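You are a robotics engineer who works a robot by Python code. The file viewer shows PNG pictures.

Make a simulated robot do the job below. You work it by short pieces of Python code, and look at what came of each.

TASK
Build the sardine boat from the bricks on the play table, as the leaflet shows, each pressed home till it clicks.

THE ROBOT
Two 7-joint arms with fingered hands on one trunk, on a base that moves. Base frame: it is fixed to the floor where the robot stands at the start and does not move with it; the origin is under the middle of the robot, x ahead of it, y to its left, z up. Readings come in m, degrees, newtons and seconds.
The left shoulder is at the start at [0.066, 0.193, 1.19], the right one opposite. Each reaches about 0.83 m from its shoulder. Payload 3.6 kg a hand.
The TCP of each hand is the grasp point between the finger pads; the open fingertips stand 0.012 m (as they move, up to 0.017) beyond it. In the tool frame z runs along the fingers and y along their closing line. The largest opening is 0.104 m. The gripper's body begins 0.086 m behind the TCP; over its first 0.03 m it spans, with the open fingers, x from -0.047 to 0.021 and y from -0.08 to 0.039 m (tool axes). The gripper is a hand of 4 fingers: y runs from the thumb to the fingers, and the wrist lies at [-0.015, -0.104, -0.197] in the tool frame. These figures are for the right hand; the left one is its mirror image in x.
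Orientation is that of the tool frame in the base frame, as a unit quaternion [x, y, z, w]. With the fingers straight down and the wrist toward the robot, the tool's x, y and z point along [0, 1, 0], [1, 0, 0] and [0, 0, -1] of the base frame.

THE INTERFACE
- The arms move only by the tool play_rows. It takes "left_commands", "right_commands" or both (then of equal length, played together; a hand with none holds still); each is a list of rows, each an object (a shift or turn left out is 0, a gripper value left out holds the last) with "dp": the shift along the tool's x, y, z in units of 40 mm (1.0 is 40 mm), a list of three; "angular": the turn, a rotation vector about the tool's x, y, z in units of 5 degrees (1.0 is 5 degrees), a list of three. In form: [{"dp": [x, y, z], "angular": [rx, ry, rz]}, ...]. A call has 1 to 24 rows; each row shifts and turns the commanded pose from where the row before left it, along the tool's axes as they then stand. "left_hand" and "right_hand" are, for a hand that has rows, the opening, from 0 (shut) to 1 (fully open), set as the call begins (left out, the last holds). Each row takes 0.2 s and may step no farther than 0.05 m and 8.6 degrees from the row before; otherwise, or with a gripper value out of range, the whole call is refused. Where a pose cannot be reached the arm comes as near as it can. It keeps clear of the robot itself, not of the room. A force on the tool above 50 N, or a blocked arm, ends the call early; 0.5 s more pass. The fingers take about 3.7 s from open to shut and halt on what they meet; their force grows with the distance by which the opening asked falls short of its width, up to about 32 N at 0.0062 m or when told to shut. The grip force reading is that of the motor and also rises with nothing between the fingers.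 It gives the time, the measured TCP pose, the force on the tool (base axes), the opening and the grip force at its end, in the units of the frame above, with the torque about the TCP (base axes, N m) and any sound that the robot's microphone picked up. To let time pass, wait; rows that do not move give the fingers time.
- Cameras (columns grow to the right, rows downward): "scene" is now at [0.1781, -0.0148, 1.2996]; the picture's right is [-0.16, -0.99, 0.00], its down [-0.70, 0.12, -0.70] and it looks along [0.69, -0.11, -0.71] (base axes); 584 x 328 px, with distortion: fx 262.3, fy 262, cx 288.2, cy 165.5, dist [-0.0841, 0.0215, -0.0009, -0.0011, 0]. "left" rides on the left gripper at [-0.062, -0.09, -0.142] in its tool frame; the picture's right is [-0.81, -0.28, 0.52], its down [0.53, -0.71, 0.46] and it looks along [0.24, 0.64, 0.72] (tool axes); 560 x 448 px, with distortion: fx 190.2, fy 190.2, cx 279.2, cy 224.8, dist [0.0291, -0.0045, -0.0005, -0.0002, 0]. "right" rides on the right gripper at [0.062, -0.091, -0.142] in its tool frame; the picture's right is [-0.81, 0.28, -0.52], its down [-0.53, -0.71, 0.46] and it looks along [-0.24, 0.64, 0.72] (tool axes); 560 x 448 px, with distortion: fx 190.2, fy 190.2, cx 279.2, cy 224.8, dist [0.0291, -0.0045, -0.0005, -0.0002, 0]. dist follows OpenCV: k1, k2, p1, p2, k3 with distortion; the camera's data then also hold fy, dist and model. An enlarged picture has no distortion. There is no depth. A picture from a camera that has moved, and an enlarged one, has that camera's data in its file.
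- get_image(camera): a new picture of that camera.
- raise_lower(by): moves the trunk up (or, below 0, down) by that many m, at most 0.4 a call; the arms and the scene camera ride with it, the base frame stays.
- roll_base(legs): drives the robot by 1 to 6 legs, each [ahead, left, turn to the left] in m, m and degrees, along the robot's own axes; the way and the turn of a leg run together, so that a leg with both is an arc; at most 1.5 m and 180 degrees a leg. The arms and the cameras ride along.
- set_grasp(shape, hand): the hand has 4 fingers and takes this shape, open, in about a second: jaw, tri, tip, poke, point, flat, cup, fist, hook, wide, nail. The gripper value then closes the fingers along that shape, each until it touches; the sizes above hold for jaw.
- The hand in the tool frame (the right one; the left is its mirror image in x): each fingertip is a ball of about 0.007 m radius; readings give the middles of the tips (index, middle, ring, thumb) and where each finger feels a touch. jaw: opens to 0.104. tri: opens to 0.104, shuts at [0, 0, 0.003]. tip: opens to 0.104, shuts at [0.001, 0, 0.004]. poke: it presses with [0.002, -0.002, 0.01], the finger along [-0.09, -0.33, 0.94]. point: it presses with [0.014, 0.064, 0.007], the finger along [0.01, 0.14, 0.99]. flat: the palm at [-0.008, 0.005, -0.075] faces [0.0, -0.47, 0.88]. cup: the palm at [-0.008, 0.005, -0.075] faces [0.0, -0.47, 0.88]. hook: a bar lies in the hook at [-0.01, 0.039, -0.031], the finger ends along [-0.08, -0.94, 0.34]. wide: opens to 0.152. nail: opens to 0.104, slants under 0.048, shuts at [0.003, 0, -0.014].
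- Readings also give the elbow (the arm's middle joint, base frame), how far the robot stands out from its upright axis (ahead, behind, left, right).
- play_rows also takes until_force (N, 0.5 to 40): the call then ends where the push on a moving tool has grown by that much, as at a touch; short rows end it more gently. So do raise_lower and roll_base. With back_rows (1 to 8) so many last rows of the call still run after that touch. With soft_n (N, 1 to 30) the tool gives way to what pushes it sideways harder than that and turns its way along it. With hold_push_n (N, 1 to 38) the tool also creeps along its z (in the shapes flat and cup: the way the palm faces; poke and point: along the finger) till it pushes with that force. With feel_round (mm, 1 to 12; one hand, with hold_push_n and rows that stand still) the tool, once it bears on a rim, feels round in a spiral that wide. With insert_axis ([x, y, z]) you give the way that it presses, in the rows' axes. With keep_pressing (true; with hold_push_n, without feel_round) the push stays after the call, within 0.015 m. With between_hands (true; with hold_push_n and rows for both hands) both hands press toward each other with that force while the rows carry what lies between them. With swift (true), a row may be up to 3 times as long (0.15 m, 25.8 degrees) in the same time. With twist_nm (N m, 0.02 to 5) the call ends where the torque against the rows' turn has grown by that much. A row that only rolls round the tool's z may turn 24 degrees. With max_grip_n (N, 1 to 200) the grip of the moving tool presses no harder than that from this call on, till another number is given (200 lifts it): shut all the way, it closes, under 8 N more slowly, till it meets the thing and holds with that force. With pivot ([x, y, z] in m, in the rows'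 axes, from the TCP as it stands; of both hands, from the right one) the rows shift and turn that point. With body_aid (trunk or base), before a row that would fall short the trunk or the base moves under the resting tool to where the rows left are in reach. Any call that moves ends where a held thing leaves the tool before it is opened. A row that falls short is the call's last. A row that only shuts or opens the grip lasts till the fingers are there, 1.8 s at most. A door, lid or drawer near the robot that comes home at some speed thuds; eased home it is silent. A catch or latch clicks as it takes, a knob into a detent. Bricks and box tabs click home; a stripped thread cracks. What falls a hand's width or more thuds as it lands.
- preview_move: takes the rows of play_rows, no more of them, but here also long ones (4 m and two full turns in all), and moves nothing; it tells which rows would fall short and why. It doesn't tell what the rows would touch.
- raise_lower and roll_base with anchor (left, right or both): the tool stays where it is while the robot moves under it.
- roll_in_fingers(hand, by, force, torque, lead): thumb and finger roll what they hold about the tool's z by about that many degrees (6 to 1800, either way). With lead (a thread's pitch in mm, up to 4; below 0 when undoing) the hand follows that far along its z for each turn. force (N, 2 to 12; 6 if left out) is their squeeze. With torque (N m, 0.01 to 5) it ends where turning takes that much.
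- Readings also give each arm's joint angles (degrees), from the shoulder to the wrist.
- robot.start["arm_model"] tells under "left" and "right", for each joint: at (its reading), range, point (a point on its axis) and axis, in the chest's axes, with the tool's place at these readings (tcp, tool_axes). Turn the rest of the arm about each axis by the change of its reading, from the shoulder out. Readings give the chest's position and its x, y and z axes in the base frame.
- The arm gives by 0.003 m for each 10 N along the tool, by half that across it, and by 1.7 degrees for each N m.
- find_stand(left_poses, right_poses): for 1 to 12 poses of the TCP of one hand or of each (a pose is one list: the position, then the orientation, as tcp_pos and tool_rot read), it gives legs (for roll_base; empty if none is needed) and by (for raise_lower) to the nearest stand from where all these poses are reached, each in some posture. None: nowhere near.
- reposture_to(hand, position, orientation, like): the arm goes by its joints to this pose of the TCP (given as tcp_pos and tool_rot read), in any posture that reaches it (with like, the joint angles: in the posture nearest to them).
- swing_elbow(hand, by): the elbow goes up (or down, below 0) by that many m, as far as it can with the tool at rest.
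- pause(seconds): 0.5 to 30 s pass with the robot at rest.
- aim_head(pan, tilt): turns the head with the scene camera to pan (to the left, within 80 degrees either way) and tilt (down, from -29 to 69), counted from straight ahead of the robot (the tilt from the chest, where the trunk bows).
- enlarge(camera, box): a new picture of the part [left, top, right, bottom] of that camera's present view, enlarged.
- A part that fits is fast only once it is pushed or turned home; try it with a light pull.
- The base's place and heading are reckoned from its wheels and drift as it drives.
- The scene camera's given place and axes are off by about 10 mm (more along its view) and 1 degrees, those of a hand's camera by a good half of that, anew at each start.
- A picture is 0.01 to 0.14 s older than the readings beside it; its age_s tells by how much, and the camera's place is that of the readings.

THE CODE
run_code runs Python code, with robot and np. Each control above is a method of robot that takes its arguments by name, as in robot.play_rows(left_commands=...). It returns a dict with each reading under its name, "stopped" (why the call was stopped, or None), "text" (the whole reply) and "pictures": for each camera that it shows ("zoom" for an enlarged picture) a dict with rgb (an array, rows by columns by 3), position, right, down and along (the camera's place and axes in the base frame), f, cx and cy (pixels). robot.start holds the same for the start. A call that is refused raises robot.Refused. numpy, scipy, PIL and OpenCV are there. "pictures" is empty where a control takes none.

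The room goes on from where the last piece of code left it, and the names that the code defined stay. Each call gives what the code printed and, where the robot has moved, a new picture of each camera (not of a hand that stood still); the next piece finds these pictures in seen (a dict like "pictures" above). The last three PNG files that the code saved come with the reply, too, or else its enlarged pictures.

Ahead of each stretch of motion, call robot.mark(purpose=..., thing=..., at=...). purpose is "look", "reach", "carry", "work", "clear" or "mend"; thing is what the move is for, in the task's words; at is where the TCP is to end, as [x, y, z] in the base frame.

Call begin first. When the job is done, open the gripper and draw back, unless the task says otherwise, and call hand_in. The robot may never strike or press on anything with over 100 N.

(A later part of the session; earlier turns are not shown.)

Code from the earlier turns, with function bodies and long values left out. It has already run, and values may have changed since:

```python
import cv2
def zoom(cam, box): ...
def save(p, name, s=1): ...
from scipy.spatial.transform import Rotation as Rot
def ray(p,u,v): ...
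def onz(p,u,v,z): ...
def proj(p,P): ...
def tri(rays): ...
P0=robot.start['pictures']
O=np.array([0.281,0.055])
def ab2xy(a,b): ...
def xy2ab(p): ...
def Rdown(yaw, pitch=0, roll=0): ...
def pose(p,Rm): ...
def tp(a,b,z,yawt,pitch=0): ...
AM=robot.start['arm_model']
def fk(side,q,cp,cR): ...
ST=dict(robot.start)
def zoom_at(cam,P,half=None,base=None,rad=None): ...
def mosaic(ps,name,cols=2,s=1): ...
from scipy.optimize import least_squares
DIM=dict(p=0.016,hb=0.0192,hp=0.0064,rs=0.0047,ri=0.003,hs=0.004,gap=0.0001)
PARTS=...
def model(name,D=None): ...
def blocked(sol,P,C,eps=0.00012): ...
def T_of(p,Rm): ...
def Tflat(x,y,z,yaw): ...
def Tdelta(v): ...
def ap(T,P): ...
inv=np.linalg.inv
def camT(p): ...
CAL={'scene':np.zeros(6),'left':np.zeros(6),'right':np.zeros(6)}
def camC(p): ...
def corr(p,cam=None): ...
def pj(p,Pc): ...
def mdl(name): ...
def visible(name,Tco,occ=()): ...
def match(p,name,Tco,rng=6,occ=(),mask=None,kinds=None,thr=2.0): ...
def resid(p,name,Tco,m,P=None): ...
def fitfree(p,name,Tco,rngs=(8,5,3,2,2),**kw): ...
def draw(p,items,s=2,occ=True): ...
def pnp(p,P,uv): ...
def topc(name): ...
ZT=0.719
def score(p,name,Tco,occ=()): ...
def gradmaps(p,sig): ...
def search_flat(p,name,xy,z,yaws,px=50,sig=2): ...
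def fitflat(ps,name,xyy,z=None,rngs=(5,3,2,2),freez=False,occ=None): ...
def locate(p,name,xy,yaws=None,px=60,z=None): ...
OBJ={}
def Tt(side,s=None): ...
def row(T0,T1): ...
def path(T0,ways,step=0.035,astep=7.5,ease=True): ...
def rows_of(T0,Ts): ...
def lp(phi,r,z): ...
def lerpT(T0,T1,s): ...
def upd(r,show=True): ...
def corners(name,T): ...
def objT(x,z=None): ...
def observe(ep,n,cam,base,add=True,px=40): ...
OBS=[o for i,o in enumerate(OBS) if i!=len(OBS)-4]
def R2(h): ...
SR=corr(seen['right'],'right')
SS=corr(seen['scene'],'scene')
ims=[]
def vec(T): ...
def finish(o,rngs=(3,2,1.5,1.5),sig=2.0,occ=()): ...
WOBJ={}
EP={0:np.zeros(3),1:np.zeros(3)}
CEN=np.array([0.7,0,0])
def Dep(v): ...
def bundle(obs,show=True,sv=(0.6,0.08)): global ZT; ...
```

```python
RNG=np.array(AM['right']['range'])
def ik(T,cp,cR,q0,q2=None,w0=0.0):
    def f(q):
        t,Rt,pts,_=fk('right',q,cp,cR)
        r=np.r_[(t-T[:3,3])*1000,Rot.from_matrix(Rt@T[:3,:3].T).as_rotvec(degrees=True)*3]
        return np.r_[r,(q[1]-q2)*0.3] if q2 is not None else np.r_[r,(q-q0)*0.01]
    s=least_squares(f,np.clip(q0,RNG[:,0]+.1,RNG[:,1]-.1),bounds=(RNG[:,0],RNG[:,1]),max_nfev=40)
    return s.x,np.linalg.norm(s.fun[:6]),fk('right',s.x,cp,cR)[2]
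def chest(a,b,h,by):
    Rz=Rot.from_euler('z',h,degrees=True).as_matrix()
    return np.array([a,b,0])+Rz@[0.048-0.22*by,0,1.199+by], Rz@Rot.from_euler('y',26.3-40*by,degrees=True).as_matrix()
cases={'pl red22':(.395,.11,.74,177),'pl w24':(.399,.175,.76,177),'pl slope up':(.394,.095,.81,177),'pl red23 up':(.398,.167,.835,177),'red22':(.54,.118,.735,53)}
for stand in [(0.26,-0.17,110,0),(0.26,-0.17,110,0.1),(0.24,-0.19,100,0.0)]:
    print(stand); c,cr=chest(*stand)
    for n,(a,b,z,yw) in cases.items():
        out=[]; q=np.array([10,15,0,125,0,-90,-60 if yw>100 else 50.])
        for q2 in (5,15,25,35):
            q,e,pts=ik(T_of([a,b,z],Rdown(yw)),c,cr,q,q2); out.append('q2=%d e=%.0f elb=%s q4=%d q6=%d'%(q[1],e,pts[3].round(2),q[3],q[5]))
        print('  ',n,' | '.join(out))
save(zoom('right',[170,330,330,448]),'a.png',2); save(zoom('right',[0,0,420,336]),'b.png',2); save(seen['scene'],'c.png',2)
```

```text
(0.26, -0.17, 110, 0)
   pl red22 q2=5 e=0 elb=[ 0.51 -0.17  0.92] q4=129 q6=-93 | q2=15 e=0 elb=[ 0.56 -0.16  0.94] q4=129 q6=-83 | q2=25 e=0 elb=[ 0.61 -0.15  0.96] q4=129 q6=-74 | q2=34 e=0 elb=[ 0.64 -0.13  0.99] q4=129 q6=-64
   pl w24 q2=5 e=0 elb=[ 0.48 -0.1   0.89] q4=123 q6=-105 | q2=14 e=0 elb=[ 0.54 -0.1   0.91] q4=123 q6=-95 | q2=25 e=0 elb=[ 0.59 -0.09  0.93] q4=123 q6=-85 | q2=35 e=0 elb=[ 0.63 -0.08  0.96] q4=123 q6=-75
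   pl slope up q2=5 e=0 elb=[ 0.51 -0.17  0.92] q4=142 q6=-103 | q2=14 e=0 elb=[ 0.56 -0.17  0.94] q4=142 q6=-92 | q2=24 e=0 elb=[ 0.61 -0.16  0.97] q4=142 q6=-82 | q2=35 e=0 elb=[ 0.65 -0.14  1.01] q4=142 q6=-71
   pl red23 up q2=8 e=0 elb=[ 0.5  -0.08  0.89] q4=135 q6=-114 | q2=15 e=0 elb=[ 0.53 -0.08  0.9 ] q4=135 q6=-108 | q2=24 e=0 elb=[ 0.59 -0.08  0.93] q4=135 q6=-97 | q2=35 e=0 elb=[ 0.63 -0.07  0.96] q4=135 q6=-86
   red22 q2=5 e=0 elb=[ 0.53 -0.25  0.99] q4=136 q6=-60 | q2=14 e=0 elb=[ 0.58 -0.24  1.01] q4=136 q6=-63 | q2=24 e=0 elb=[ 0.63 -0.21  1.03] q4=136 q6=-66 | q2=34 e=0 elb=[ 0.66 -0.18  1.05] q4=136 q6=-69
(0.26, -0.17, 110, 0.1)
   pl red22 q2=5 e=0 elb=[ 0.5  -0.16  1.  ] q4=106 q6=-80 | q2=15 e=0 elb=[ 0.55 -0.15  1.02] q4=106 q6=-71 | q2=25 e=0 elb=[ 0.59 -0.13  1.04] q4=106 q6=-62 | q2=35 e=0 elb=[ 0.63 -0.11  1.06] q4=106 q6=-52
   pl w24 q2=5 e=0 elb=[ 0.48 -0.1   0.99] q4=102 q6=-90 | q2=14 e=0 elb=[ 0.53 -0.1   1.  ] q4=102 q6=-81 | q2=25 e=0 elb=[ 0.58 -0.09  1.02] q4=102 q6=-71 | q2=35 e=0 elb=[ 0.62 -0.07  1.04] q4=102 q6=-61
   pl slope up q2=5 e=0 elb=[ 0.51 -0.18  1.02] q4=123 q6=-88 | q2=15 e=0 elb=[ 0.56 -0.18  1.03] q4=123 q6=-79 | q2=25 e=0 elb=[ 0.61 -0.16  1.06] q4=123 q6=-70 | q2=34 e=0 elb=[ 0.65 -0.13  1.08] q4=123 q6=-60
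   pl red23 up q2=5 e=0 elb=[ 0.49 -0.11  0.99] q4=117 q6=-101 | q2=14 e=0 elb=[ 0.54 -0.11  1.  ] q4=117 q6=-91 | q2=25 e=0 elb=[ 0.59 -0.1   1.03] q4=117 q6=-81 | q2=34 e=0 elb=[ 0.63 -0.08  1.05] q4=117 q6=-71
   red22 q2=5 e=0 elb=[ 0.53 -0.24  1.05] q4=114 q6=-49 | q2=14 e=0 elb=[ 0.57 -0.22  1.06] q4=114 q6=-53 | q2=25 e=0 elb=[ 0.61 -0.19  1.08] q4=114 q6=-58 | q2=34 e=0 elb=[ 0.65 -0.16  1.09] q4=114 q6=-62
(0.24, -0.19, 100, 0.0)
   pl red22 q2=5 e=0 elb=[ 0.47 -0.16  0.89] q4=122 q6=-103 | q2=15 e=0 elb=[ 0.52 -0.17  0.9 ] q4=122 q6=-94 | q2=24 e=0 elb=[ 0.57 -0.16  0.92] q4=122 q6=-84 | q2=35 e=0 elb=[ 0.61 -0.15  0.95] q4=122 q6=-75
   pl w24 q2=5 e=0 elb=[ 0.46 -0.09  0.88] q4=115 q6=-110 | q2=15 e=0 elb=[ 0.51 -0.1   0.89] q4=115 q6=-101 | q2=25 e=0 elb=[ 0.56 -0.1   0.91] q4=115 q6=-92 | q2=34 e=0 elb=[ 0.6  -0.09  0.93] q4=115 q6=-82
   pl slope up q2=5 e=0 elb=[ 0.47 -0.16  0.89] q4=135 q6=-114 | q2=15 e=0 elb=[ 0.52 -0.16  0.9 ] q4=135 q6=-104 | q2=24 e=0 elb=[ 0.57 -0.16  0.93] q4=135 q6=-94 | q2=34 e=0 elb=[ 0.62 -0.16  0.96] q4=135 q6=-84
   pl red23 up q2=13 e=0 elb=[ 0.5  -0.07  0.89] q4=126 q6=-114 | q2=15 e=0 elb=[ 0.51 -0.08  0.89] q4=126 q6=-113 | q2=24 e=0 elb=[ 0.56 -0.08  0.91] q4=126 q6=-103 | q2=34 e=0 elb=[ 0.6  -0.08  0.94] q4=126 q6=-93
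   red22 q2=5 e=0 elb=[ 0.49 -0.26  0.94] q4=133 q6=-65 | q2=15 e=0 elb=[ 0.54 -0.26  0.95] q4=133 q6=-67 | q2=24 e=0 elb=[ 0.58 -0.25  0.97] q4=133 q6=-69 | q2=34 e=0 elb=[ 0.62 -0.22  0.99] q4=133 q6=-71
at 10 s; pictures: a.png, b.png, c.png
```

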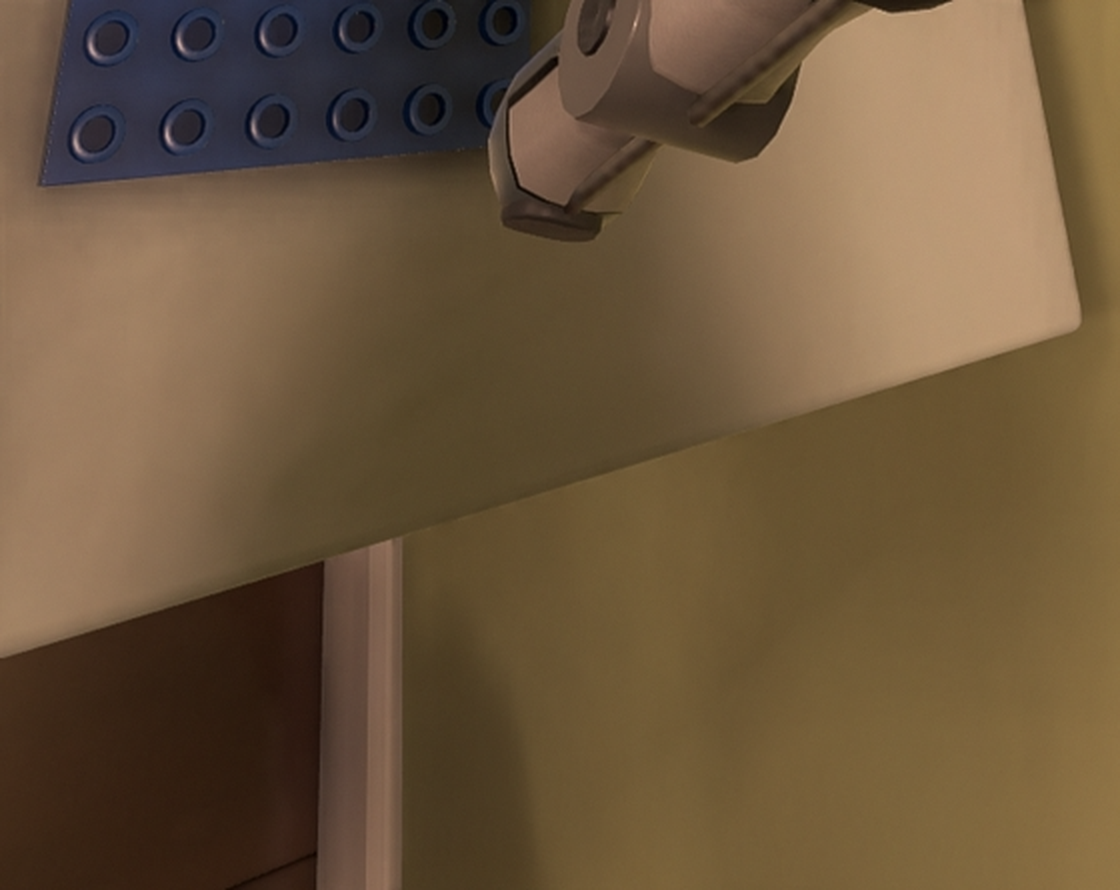

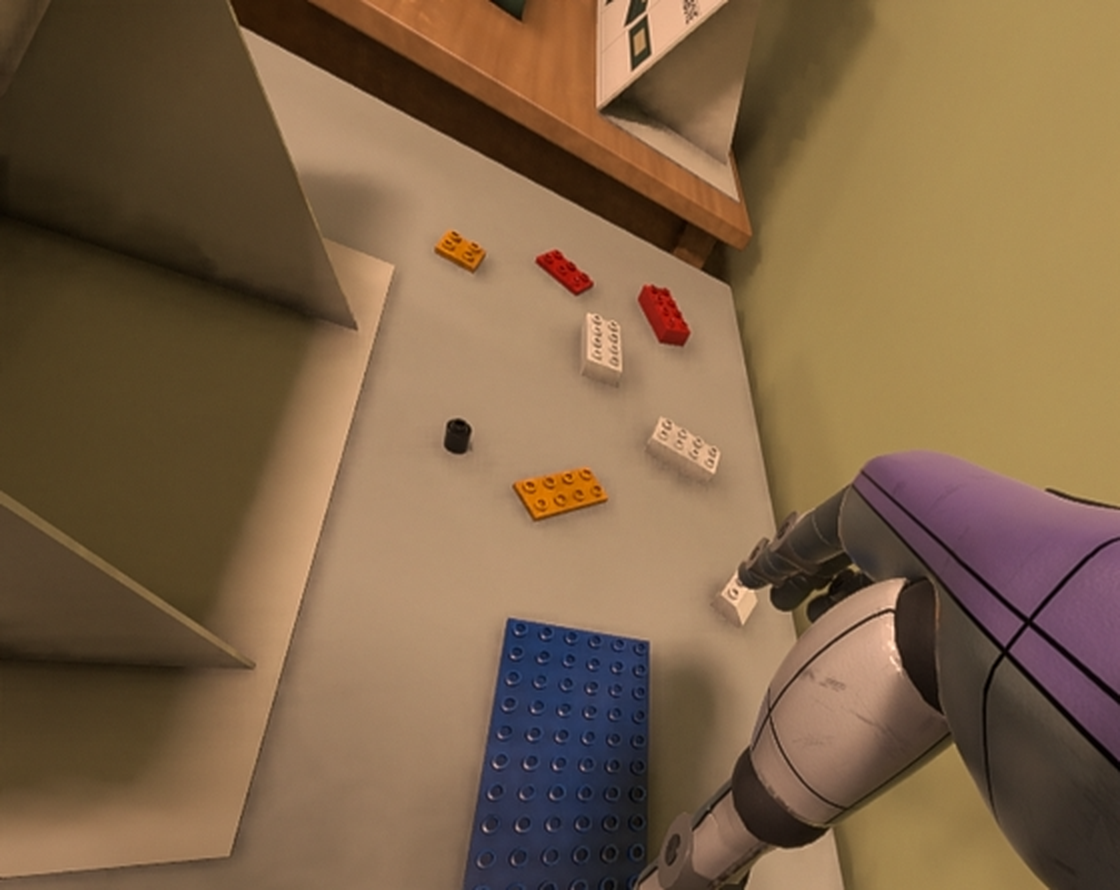

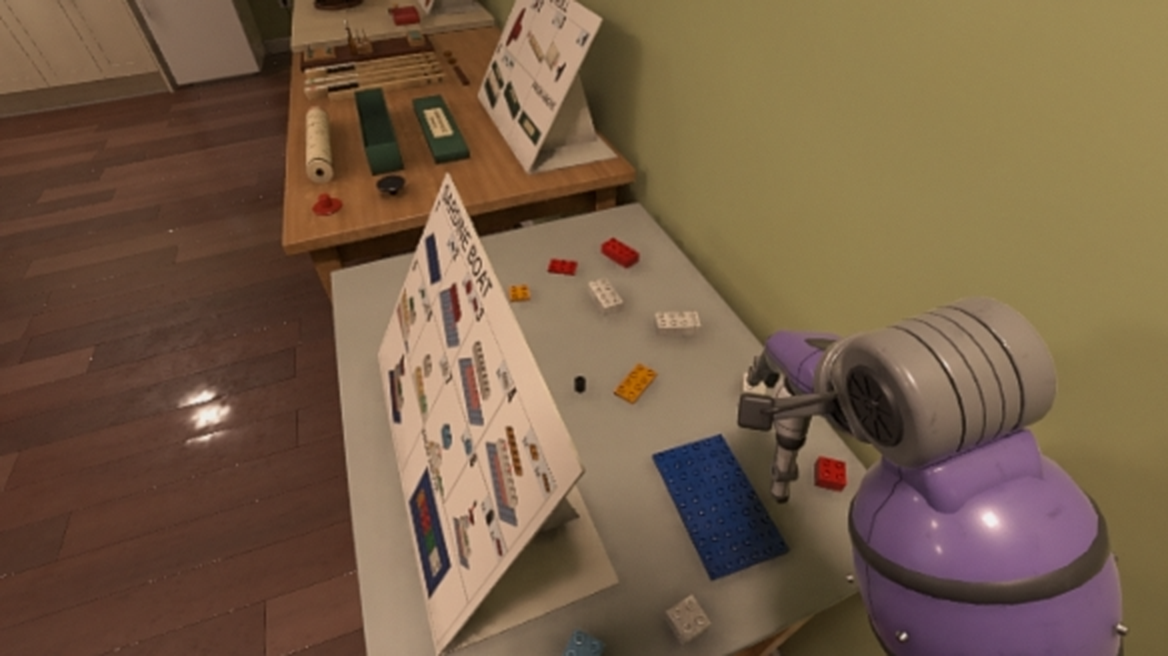

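```python
ep=1
def W2B(T,e=None): return Dep(EP[ep if e is None else e])@T
TAB=Tflat(O[0],O[1],0,-26.5)
def b2t(P,e=None): return ap(inv(W2B(TAB,e)),P)
def t2b(P,e=None): return ap(W2B(TAB,e),P)
SR=corr(seen['right'],'right'); SS=corr(seen['scene'],'scene'); S0=corr(P0['scene'],'scene')
def tray(p,u,v,e):
    o,d=ray(p,u,v); o2=b2t(o,e); return o2,b2t(o+d,e)-o2
print('skirt base',b2t(onz(SR,215.6,430,0)),'top',b2t(onz(SR,227.3,430,0.08)),b2t(onz(SR,227.3,430,0.1)))
print('table corners',b2t(onz(SR,324,367,ZT)),b2t(onz(SR,274,107,ZT)))
print('leaf top r',tri([tray(S0,225,156,0),tray(SS,292,236,1)]),'l',tri([tray(S0,47.5,121,0),tray(SS,224.5,86.5,1)]))
print('foot',b2t(onz(SS,308.5,291,ZT)),b2t(onz(SR,151,103,ZT)),'struts',b2t(onz(SR,137,125,ZT)),b2t(onz(SR,99,252,ZT)),'front',b2t(onz(SS,220,327,ZT)))
print('robot',b2t([*ST['robot x, y, heading'][:2],0]),ST['robot x, y, heading'][2]+26.5-EP[ep][2],'tcp',b2t(ST['right_tcp_pos']),'elbow',b2t(ST['right_elbow']))
```

```text
skirt base [ 0.611  -0.2487  0.    ] top [ 0.6305 -0.2363  0.08  ] [ 0.6238 -0.2299  0.1   ]
table corners [ 0.5906 -0.0008  0.7186] [0.5789 0.7742 0.7186]
leaf top r (array([0.2118, 0.0961, 0.988 ]), [0.0008, 0.0008]) l (array([0.2069, 0.5266, 0.9791]), [0.0004, 0.0004])
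foot [0.2529 0.1013 0.7186] [0.2458 0.5205 0.7186] struts [0.2359 0.4413 0.7186] [0.2426 0.1854 0.7186] front [0.0644 0.0981 0.7186]
robot [ 0.1037 -0.2364  0.    ] 78.50460161025126 tcp [0.4025 0.1197 0.9018] elbow [ 0.3935 -0.1791  0.8905]
at 10 s; pictures: none, as the robot has not moved
```

```python
def TT(a,b,z,yaw,pitch=0,roll=0): return W2B(TAB)@T_of([a,b,z],Rdown(yaw,pitch,roll))
def pose_of(T): return pose(T[:3,3],T[:3,:3])
def after(legs):
    x,y,h=ST['robot x, y, heading']; c=np.array([x,y]); h=np.radians(h)
    for f,l,t in legs:
        t=np.radians(t); V=np.eye(2) if abs(t)<1e-6 else np.array([[np.sin(t),-(1-np.cos(t))],[1-np.cos(t),np.sin(t)]])/t
        c=c+R2(h)@V@[f,l]; h+=t
    return b2t([*c,0])[:2].round(3),round(np.degrees(h)+26.5-EP[ep][2],1)
for n,ps in [('red24',[(.48,.606,.735,22)]),('red24 len',[(.48,.606,.735,112)]),('w24b',[(.41,.509,.735,181)]),('or22',[(.286,.573,.73,168)]),('red23',[(.375,.613,.73,58)]),('w24a',[(.488,.413,.735,72)]),('hi',[(.45,.5,.95,90)]),('hi2',[(.45,.58,.95,90)]),('hi3',[(.45,.65,.95,90)])]:
    r=robot.find_stand(right_poses=[pose_of(TT(*p)) for p in ps]); print(n,r.get('legs'),r.get('by'),after(r['legs']) if r.get('legs') is not None else r['text'])
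```

```text
red24 [[0.45, 0.375, 0.0]] -0.1 (array([-0.174,  0.279]), np.float64(78.5))
red24 len [[0.6, 0.375, 0.0]] -0.2 (array([-0.144,  0.426]), np.float64(78.5))
w24b [[0.525, 0.375, 0.0]] -0.2 (array([-0.159,  0.353]), np.float64(78.5))
or22 [[0.45, 0.375, 0.0]] -0.1 (array([-0.174,  0.279]), np.float64(78.5))
red23 [[0.45, 0.375, 0.0]] 0.0 (array([-0.174,  0.279]), np.float64(78.5))
w24a [] -0.3 (array([ 0.104, -0.236]), np.float64(78.5))
hi [[0.075, -0.15, 0.0], [0.0, 0.0, 30.0]] 0.0 (array([ 0.266, -0.193]), np.float64(108.5))
hi2 [[0.45, 0.375, 0.0]] 0.0 (array([-0.174,  0.279]), np.float64(78.5))
hi3 [[0.525, 0.375, 0.0]] 0.0 (array([-0.159,  0.353]), np.float64(78.5))
at 10 s; pictures: scene
```

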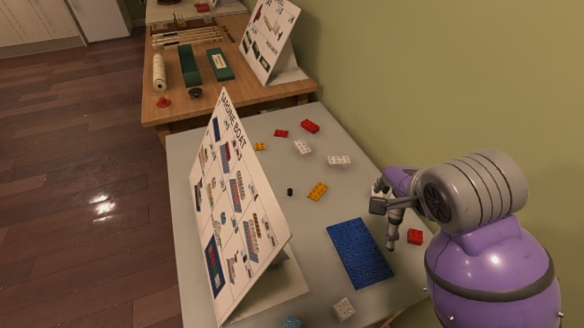

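```python
CMD={'right':Tt('right')}
def brief(r=None):
    s=ST; T=inv(W2B(TAB))@Tt('right')
    print('t',s['time_s'],'tcp_t',T[:3,3],'yaw_t %.1f'%np.degrees(np.arctan2(T[1,1],T[0,1])),'elbow_t',b2t(s['right_elbow']).round(3),'q',s['right_joint angles'])
    print('  F',s['right_wrist_force'],'M',s['right_wrist_torque'],'open',s['right_opening'],'grip',s['right_grip_force'],'tips',s['right_fingertips'])
    if r is not None:
        skip=('left_','left joints','time_s','right_tcp','right_tool','right_wrist','right_opening','right_grip_force','right_shape','right_fingertips:','right_joint','right_elbow','trunk travel','robot x','stands out','chest ','head pan','right joints')
        for l in r['text'].split('\n'):
            if not l.startswith(skip): print('  >',l)
def mark(purpose,thing,T): robot.mark(purpose=purpose,thing=thing,at=[float(x) for x in (T[:3,3] if np.ndim(T)==2 else T)])
def play(Ts,hand=None,check=True,quiet=False,**kw):
    rows=rows_of(CMD['right'],Ts)
    if check:
        pv=robot.preview_move(right_commands=rows)
        if 'every row is in reach' not in pv['text']: print(pv['text']); raise RuntimeError('not in reach')
    if hand is not None: kw['right_hand']=float(hand)
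    r=upd(robot.play_rows(right_commands=rows,**kw),False)
    CMD['right']=Ts[-1] if not r['stopped'] and 'hold_push_n' not in kw and 'soft_n' not in kw else Tt('right')
    if not quiet: brief(r)
    return r
def go(ways,hand=None,step=0.035,astep=7.5,**kw): return play(path(CMD['right'],ways,step,astep),hand,**kw)
G=TT(0.43,0.35,0.82,22)
mark('reach','red 2x4 brick',G)
r=upd(robot.set_grasp(shape='tri',hand='right'),False); brief(r)
r=go([TT(0.42,0.25,0.85,48),G],hand=0.48)
print(vec(inv(G)@Tt('right')))
```

```text
t 11.3 tcp_t [0.4025 0.1197 0.9018] yaw_t 63.6 elbow_t [ 0.394 -0.179  0.89 ] q [30.1, 14.9, -3.1, 140.8, 2.3, -108.8, 23.2]
  F [0.2, 0.7, -0.7] M [-0.01, -0.03, -0.03] open 0.102 grip 0.0 tips [[0.0083, 0.0575, 0.003], [-0.0089, 0.059, 0.0051], [-0.0248, -0.0067, -0.0512], [-0.0004, -0.0591, 0.0018]]
  > stops so far: 1
t 13.5 tcp_t [0.4315 0.3495 0.8191] yaw_t 21.7 elbow_t [0.374 0.012 0.98 ] q [69.7, 5.6, -25.0, 63.9, -14.9, -92.2, 72.0]
  F [-0.3, 0.6, 0.4] M [0.02, -0.02, -0.03] open 0.0497 grip 0.0 tips [[0.0091, 0.032, 0.0041], [-0.0097, 0.0317, 0.0035], [-0.0255, -0.0069, -0.0554], [-0.0002, -0.0328, 0.0029]]
  > stops so far: 1
[-1.0035  1.2245  0.9    -0.1702 -0.1535  0.2573]
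at 13 s; pictures: scene, right
```

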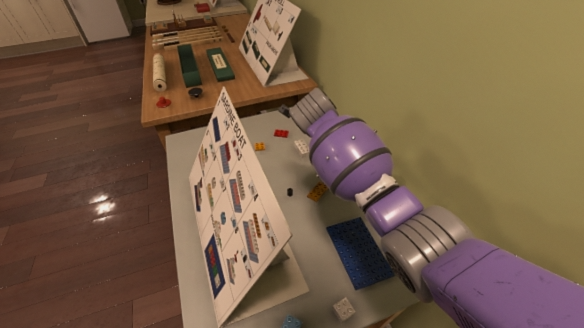

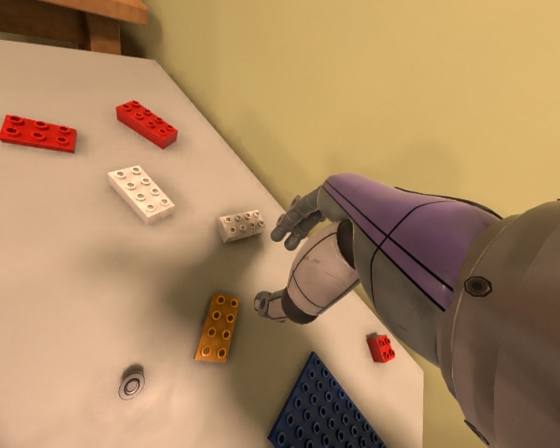

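```python
def wT(n): return W2B(objT(WOBJ[n]))
def base_pic(cam): return corr(robot.get_image(camera=cam)['pictures'][cam],cam)
def shift_search(p,name,T,px=20,sig=1.5,occ=()):
    G=gradmaps(p,sig); P,Tn,K,sol=mdl(name); H,W=G.shape[1:]; sh=np.arange(-px,px+1,1); SX,SY=np.meshgrid(sh,sh)
    v=visible(name,T,occ); uv=pj(p,ap(T,P)); v&=(uv[:,0]>0)&(uv[:,0]<W-1)&(uv[:,1]>0)&(uv[:,1]<H-1)
    if p.get('mask') is not None: v[v]&=~p['mask'][uv[v,1].astype(int),uv[v,0].astype(int)]
    uv=uv[v]; t=pj(p,ap(T,P[v]+1e-4*Tn[v]))-uv
    b=np.round((np.arctan2(t[:,1],t[:,0])+np.pi/2)/(np.pi/8)).astype(int)%8
    U=np.clip(np.round(uv[:,0]).astype(int)[:,None]+SX.ravel(),0,W-1);V=np.clip(np.round(uv[:,1]).astype(int)[:,None]+SY.ravel(),0,H-1)
    w=np.where(K[v]<3,2,1.0); sc=(G[b[:,None],V,U]*w[:,None]).sum(0); j=sc.argmax()
    T=T.copy(); T[0,3]+=SX.ravel()[j]*T[2,3]/p['f']; T[1,3]+=SY.ravel()[j]*T[2,3]/p['f']; return T
def look(n,cam='right',base=None,add=True,px=30,show=True):
    base=base or base_pic(cam); W=wT(n); p=zoom_at(cam,corners(n,W),base=base)
    T=shift_search(p,n,inv(camC(p))@W,px)
    Wb=camC(p)@T; x,e,k=fitflat([p],n,[Wb[0,3],Wb[1,3],np.degrees(np.arctan2(Wb[1,0],Wb[0,0]))],z=Wb[2,3],freez=n!='black')
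    o=dict(p=p,name=n,key=(ep,n),T=inv(camC(p))@objT(x,x[3]),flat=objT(x,x[3])); 
    if n!='black': finish(o)
    else: o['e']=e
    if show: print(n,cam,'d',((o['flat']-W)[:3,3]*1e3).round(2),'dyaw %.2f'%vec(inv(W)@o['flat'])[5],'e %.2f'%o['e'],k)
    if add and n!='black': OBS.append(o)
    return o
bp=base_pic('right'); os_=[look(n,base=bp) for n in ('red24','red23','w24b','w24a','or24','red22')]
mosaic([draw(o['p'],[(o['name'],o['T'])],1) for o in os_],'a.png',3)
bundle(OBS)
```

```text
red24 right d [ 3.07  1.63 -0.43] dyaw 0.07 e 0.26 423
red23 right d [2.43 1.13 0.07] dyaw 0.11 e 0.25 319
w24b right d [ 2.89  1.58 -0.28] dyaw 0.04 e 0.25 437
w24a right d [ 3.03  1.58 -0.08] dyaw 0.08 e 0.25 435
or24 right d [2.97 1.58 0.34] dyaw 0.02 e 0.48 423
red22 right d [ 3.75  0.79 -0.6 ] dyaw 0.10 e 0.25 243
scene [-5.23  3.36 11.16 -0.03 -0.18  0.29] [1.55 2.19 2.23 0.07 0.14 0.14]
left [ 0.23 -2.93 -2.48 -0.14  0.39  0.  ] [1.98 1.8  2.41 0.12 0.17 0.18]
right [ 1.09 -3.92  4.41 -0.35  0.21  0.11] [1.65 1.74 2.11 0.1  0.09 0.14]
ZT 0.71845 2.7 {0: array([0., 0., 0.]), 1: array([ 0.17, -6.13, -1.39])}
chi [0.8 1.2 1.7 1.  1.  1.4 1.6 1.6 3.3 0.9 1.6 1.1 1.1 2.3 0.8 1.3 1.4 1.3 1.2 1.2 0.8 1.9 0.6 1.4 0.8 1.3 1.5 1.5 2.1 1.4 2.  1.1 1.1 1.7 1.3 2.1 1.4 1.7 0.9
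 0.9]
(0, 'left') [ 0.01 -0.07 -0.06 -0.01  0.02  0.  ]
(0, 'right') [-0.84  0.76 -0.04  0.07 -0.03 -0.01]
(0, 'right') [ 0.33 -0.55  0.59 -0.05  0.08 -0.02]
(0, 'scene') [-0.1   0.19  0.15  0.02  0.01  0.  ]
(1, 'right') [ 0.29 -0.52 -0.25  0.02 -0.03 -0.01]
(1, 'right') [ 0.24  0.22 -0.2  -0.06 -0.02  0.04]
(1, 'scene') [ 0.06 -0.17 -0.11 -0.02 -0.01 -0.  ]
at 13 s; pictures: a.png
```

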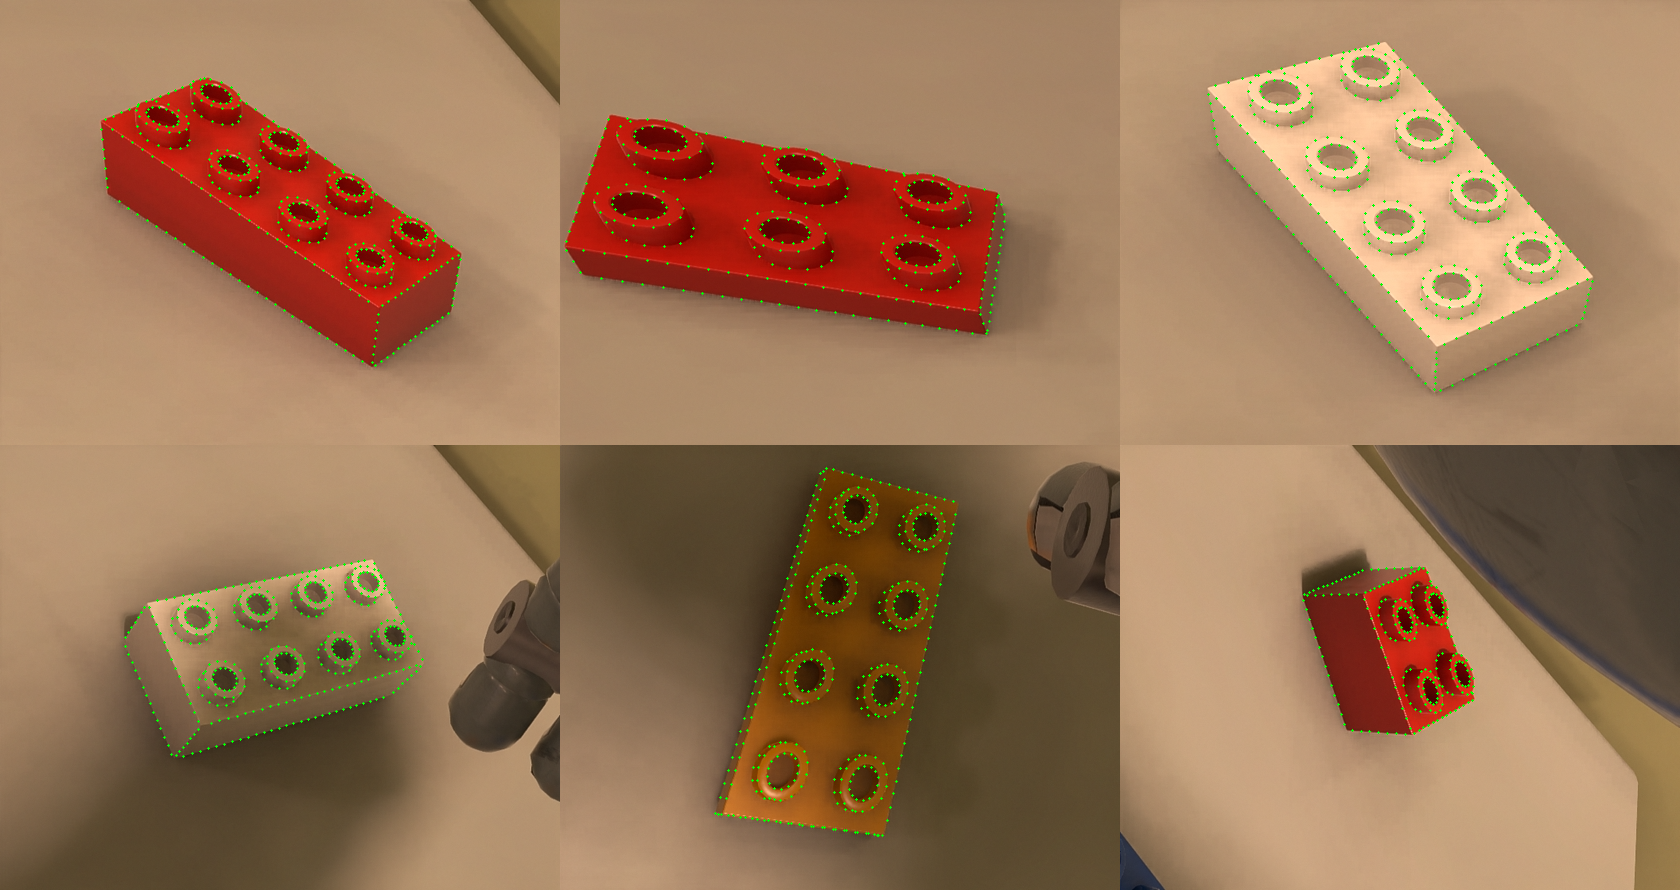

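```python
def stand(): 
    x,y,h=ST['robot x, y, heading']; return np.r_[b2t([x,y,0])[:2],h+26.5-EP[ep][2]]
def leg_to(g,s=None):
    s=stand() if s is None else s; t=np.radians(g[2]-s[2]); d=R2(-np.radians(s[2]))@(np.array(g[:2])-s[:2])
    V=np.eye(2) if abs(t)<1e-6 else np.array([[np.sin(t),-(1-np.cos(t))],[1-np.cos(t),np.sin(t)]])/t
    return [*map(float,np.linalg.solve(V,d)),float(np.degrees(t))]
def newep():
    global ep
    EP[max(EP)+1]=EP[ep].copy(); ep=max(EP); CMD['right']=Tt('right')
l1=leg_to((0.275,-0.27,122)); print(stand(),l1)
mark('reach','red 2x4 brick',Tt('right'))
r=upd(robot.roll_base(legs=[l1],anchor='right'),False); newep(); brief(r); print(stand(),ST['stands out'])
```

```text
[ 0.1031 -0.2394 78.4934] [-0.06216220190701385, -0.167667677902081, 43.50664867038526]
t 20.1 tcp_t [0.4382 0.3434 0.8184] yaw_t 21.2 elbow_t [0.477 0.05  0.932] q [42.2, 27.6, 3.0, 95.2, -12.5, -113.0, 83.7]
  F [0.1, -0.2, 0.1] M [0.0, 0.0, 0.01] open 0.0497 grip 0.0 tips [[0.0091, 0.032, 0.0041], [-0.0097, 0.0317, 0.0035], [-0.0255, -0.0069, -0.0554], [-0.0002, -0.0328, 0.0029]]
  > stops so far: 1
[  0.2713  -0.2724 121.0934] [0.541, 0.26, 0.583, 0.524]
at 20 s; pictures: scene, right, left
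```

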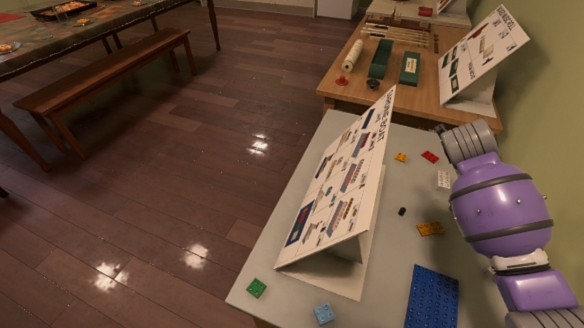

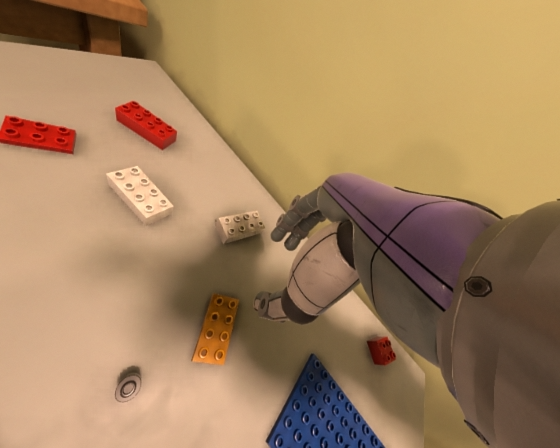

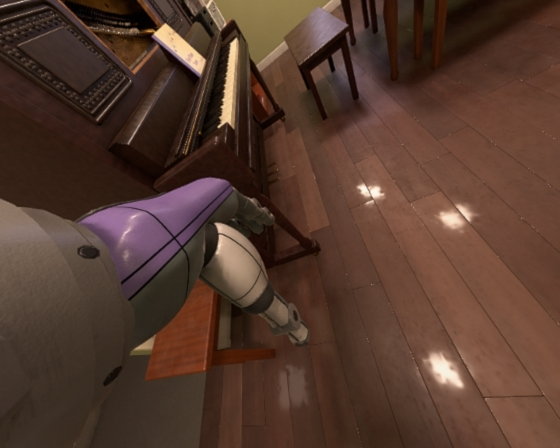

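```python
def reloc(names,cam='right',px=110):
    bp=base_pic(cam); o=look(names[0],cam,bp,add=False,px=px)
    D=o['flat']@inv(objT(WOBJ[names[0]])); D=T_of(-CEN,np.eye(3))@D@T_of(CEN,np.eye(3)); v=vec(D); EP[ep]=v[[0,1,5]]
    os_=[look(n,cam,bp) for n in names]
    f=lambda v:np.concatenate([vec(inv(o['flat'])@Dep(v)@objT(WOBJ[o['name']]))[[0,1,5]] for o in os_])
    EP[ep]=least_squares(f,EP[ep],loss='cauchy').x; print('drift',EP[ep],'stand',stand()); return os_
os_=reloc(['red24','w24b','red22'])
l2=leg_to((0.29,-0.14,stand()[2])); print(l2)
assert abs(l2[0])<0.16 and abs(l2[1])<0.12
h=np.radians(ST['robot x, y, heading'][2])
mark('reach','red 2x4 brick',np.array(ST['right_tcp_pos'])+np.r_[R2(h)@l2[:2],0])
r=upd(robot.roll_base(legs=[l2]),False); newep(); brief(r); print(stand())
```

```text
red24 right d [ 7.69 -7.91 -1.45] dyaw -0.64 e 0.25 425
red24 right d [ 0.08  0.04 -1.51] dyaw -0.00 e 0.25 425
w24b right d [-0.52  0.01 -0.95] dyaw -0.09 e 0.25 439
red22 right d [-1.23 -0.65 -0.44] dyaw -0.05 e 0.25 245
drift [  2.8041 -10.5819  -2.1358] stand [  0.2722  -0.2713 121.8358]
[0.10218684463255552, -0.08441552280801293, 0.0]
t 21.9 tcp_t [0.4509 0.4744 0.8195] yaw_t 21.9 elbow_t [0.492 0.176 0.931] q [42.2, 27.6, 3.0, 95.2, -12.5, -113.0, 83.7]
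  F [-0.7, -0.1, -0.3] M [-0.01, 0.02, -0.02] open 0.0497 grip 0.1 tips [[0.0091, 0.032, 0.0041], [-0.0097, 0.0317, 0.0035], [-0.0255, -0.0069, -0.0554], [-0.0002, -0.0328, 0.0029]]
  > stops so far: 1
[  0.2933  -0.1464 122.1358]
at 22 s; pictures: scene, right, left, 151_zoom.png, 152_zoom.png, 153_zoom.png
```

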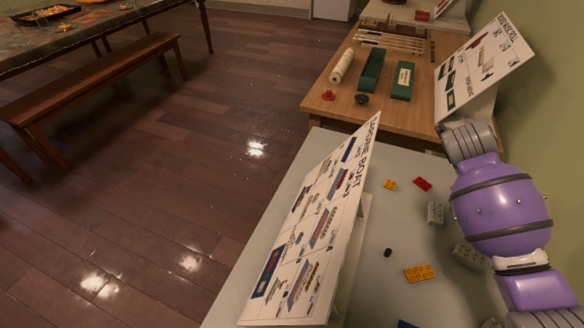

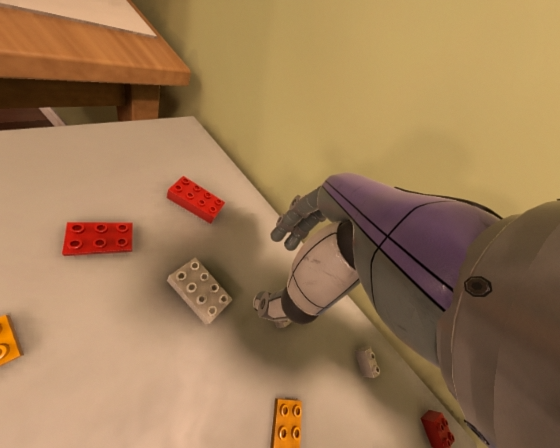

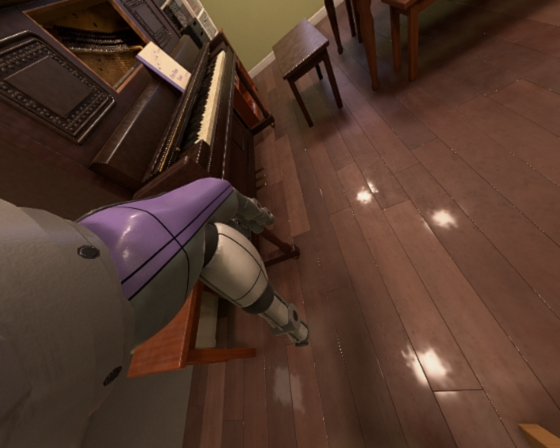

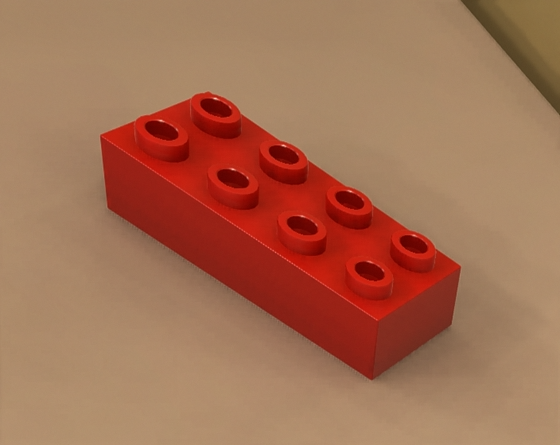

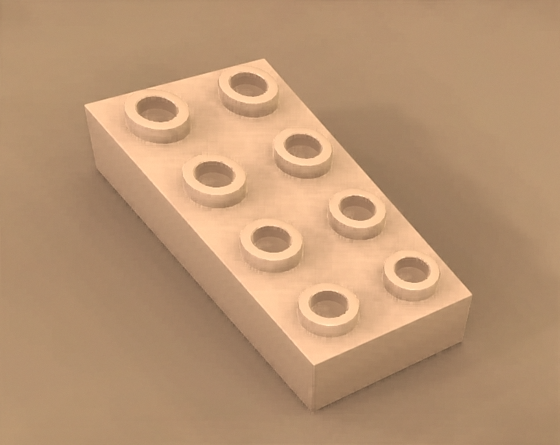

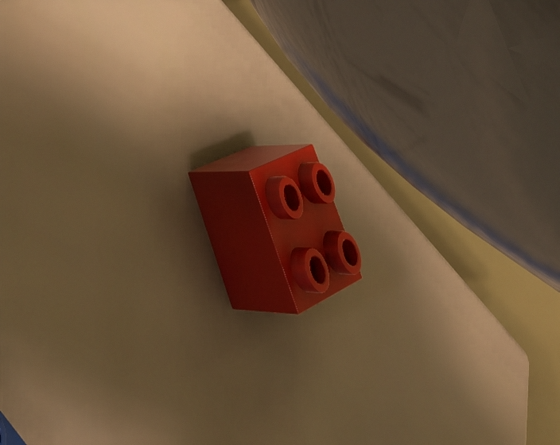

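```python
os_=reloc(['red24','w24b','red23'])
def graspT(W,yaw_t,h,dx=0,dy=0):
    """tool pose over part W, closing line on the part's axis nearest to table yaw yaw_t, TCP h over its bottom"""
    yw=np.degrees(np.arctan2(W[1,0],W[0,0])); want=yaw_t-26.5+EP[ep][2]; yw+=90*np.round((want-yw)/90)
    return T_of(W[:3,3]+[0,0,h],Rdown(yw))@T_of([dx,dy,0],np.eye(3))
def up(T,dz): T=T.copy(); T[2,3]+=dz; return T
G=graspT(wT('red24'),22,0.017)
print(robot.preview_move(right_commands=rows_of(CMD['right'],path(CMD['right'],[up(G,0.033),G])))['text'])
mark('reach','red 2x4 brick',G)
r=go([up(G,0.05)@T_of([-0.02,0,0],np.eye(3)),up(G,0.03)])
print(vec(inv(CMD['right'])@Tt('right')))
bp=base_pic('right'); o=look('red24',base=bp)
def tipview(bp):
    tips=ap(Tt('right'),np.array(ST['right_fingertips'])[[0,1,3]]); p=zoom_at('right',tips,base=bp,half=62); im=cv2.resize(p['rgb'],None,fx=2,fy=2)
    pc=ap(inv(camC(p)),tips)
    for u,c in zip(pj(p,pc),pc): cv2.circle(im,tuple((u*2).round().astype(int).tolist()),int(2*0.007*p['f']/c[2]),(0,255,0),1)
    return im,p
im,ptip=tipview(bp); save(im,'b.png'); save(draw(o['p'],[('red24',o['T'])]),'a.png')
```

```text
red24 right d [-0.27  0.07  1.03] dyaw -0.13 e 0.25 436
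red24 right d [0.04 0.01 1.01] dyaw 0.01 e 0.25 435
w24b right d [-0.06  0.02  1.34] dyaw 0.01 e 0.30 413
red23 right d [-0.25 -0.16  1.39] dyaw 0.04 e 0.46 328
drift [  1.8971 -10.0648  -2.2212] stand [  0.2948  -0.1466 122.2212]
every row is in reach
right fingertips at the last pose, as now bent (base frame): [[1.032, 0.361, 0.731], [1.03, 0.343, 0.731], [0.989, 0.332, 0.79], [0.966, 0.36, 0.732]]
t 23.5 tcp_t [0.4848 0.6004 0.7652] yaw_t 22.0 elbow_t [0.438 0.266 1.006] q [68.5, 28.4, -1.7, 41.2, -15.0, -81.4, 83.8]
  F [-0.4, -0.3, -0.3] M [-0.04, -0.01, 0.02] open 0.0499 grip 0.1 tips [[0.0091, 0.032, 0.0041], [-0.0097, 0.0317, 0.0035], [-0.0255, -0.0069, -0.0554], [-0.0002, -0.0328, 0.0029]]
  > stops so far: 1
[-2.2259  0.1239  0.2483  0.      0.     -0.2941]
red24 right d [1.68 4.07 6.78] dyaw -0.01 e 0.35 32
at 24 s; pictures: scene, right, b.png, a.png
```

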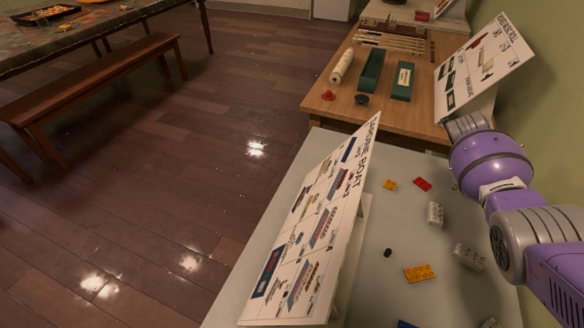

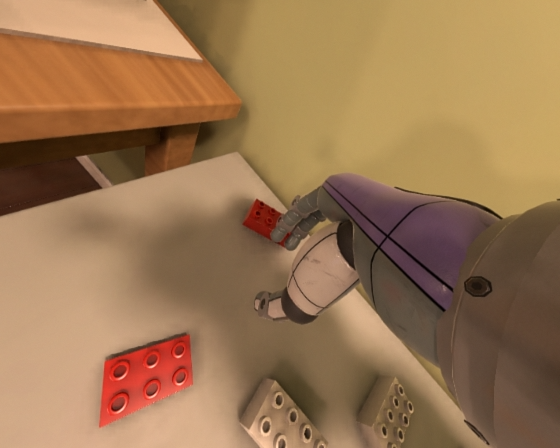

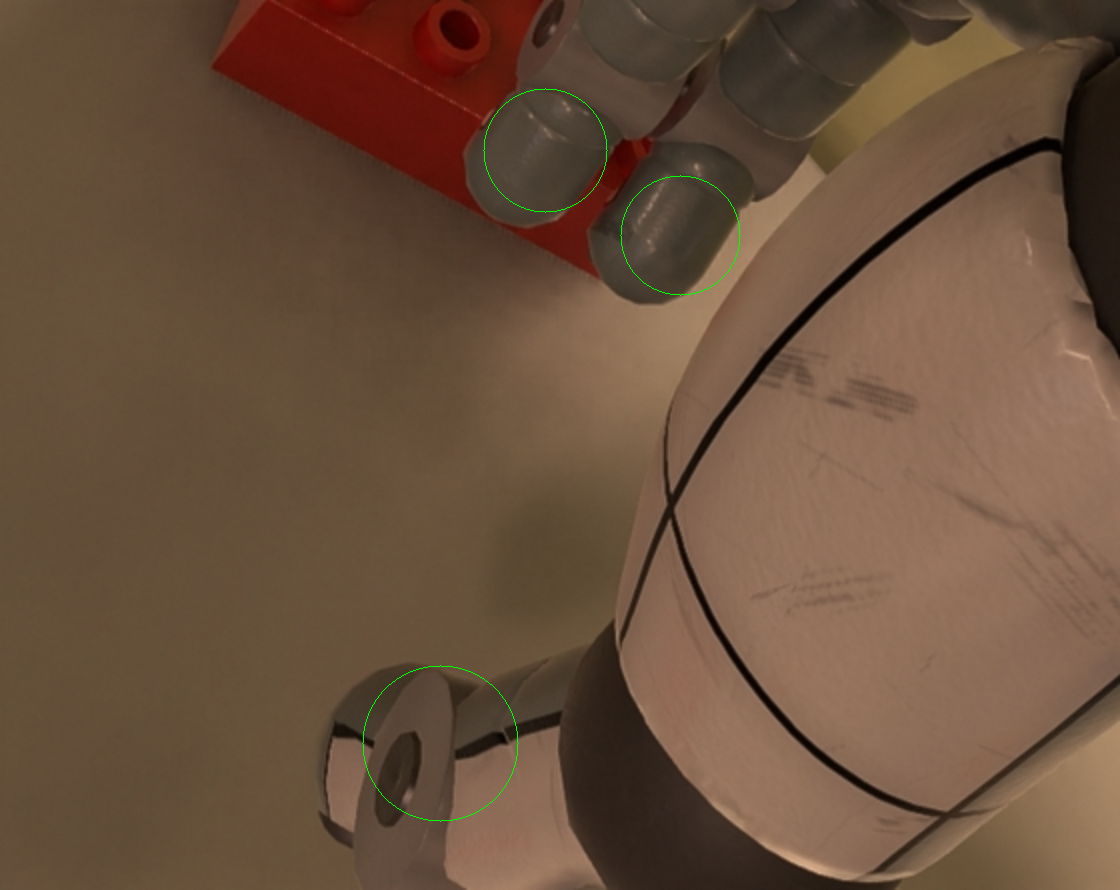

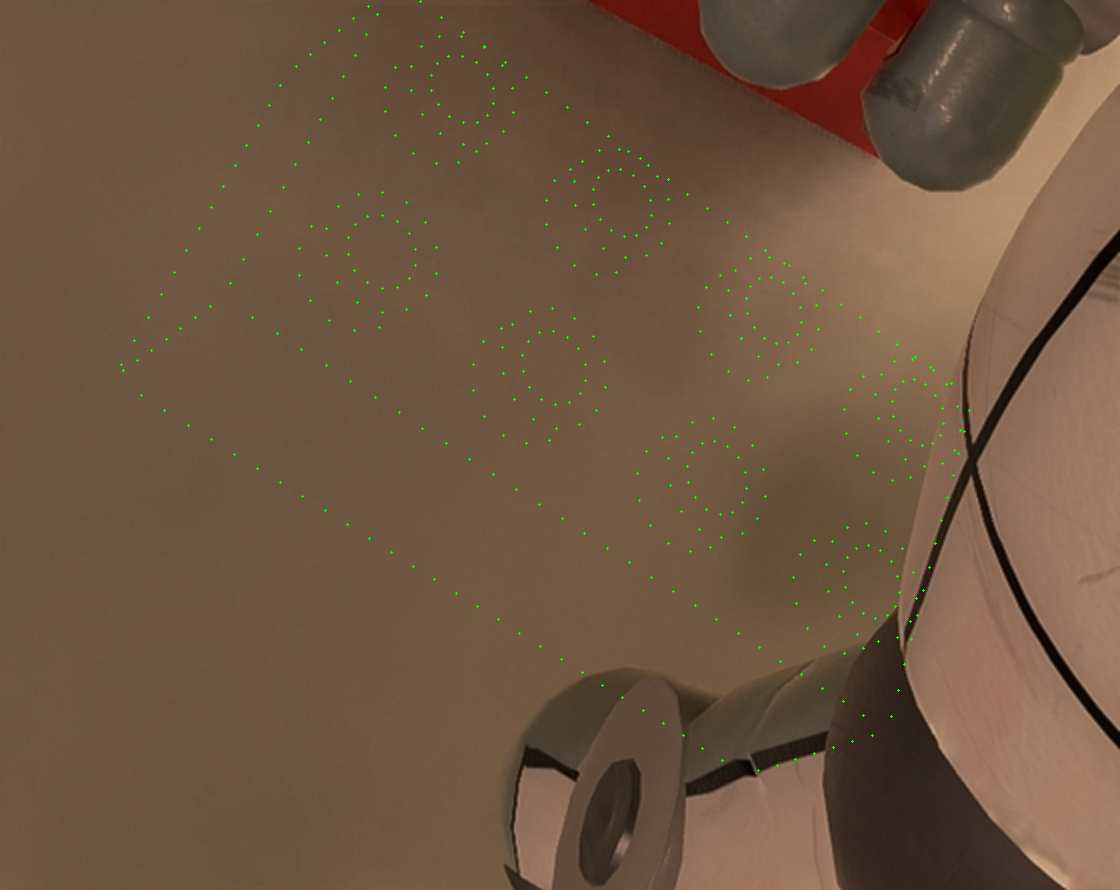

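```python
OBS.pop()
for n in ('red23','w24b','w24a'): look(n,base=bp,add=False)
p=dict(zoom('right',[225,180,319,255])); p['cam']='right'
xy=onz(bp,272,222,ZT+0.019)[:2]
x,e,k=locate(p,'red24',xy,px=90); print(x,e,k,b2t([*x[:2],0]),x[2]+26.5-EP[ep][2]); print('was',xy2ab(WOBJ['red24']),WOBJ['red24'][2]+26.5)
save(draw(p,[('red24',inv(camC(p))@objT(x))]),'a.png'); print(r['text'])
```

```text
red23 right d [-1.77 -1.13 -0.35] dyaw -0.09 e 0.51 309
w24b right d [-1.69 -0.8  -0.93] dyaw -0.03 e 0.26 277
w24a right d [-1.88 -0.85 -0.9 ] dyaw -0.18 e 0.25 376
[ 1.0653  0.3581 87.1549  0.7184] 0.52 331 [0.5413 0.6352 0.    ] 115.87617998047767
was [0.4838 0.6024] 111.69420595311077
time_s: 23.5
left_tcp_pos: [-0.042, -0.0176, 0.8889]
left_tool_rot: [-0.595, 0.804, 0.0, 0.0]
left_wrist_force: [-0.1, -0.4, 0.3]
left_wrist_torque: [0.01, 0.01, 0.02]
left_opening: 0.1037
left_grip_force: 0.0
left_shape: jaw
left_fingertips: [[-0.0062, 0.0578, 0.0028], [0.0111, 0.0587, 0.0036], [0.0285, 0.0599, 0.0004], [0.0002, -0.0591, 0.002]]
left_joint angles: [6.9, 13.3, 56.4, 139.5, 9.7, -103.1, 28.7]
left_elbow: [0.1911, -0.2419, 0.9018]
right_tcp_pos: [0.999, 0.3547, 0.7652]
right_tool_rot: [0.747, 0.664, 0.0, 0.0]
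right_wrist_force: [-0.4, -0.3, -0.3]
right_wrist_torque: [-0.04, -0.01, 0.02]
right_opening: 0.0499
right_grip_force: 0.1
right_shape: tri
right_fingertips: [[0.0091, 0.032, 0.0041], [-0.0097, 0.0317, 0.0035], [-0.0255, -0.0069, -0.0554], [-0.0002, -0.0328, 0.0029]]
right_joint angles: [68.5, 28.4, -1.7, 41.2, -15.0, -81.4, 83.8]
right_elbow: [0.7974, 0.0835, 1.0061]
right joints allow a turn about the tool's z of: [10.0, -120.0]
trunk travel left (down, up): [-0.422, 0.114]
robot x, y, heading: [0.4736, -0.2089, 93.5]
stands out: [0.632, 0.26, 0.583, 0.618]
chest position: [0.4728, -0.1596, 1.1998]
chest axes: [[-0.0487, 0.8952, -0.443], [-0.9985, -0.0544, 0.0], [-0.0241, 0.4423, 0.8965]]
head pan, tilt: [-9.4, 45.6]
stops so far: 1
at 24 s; pictures: a.png
```

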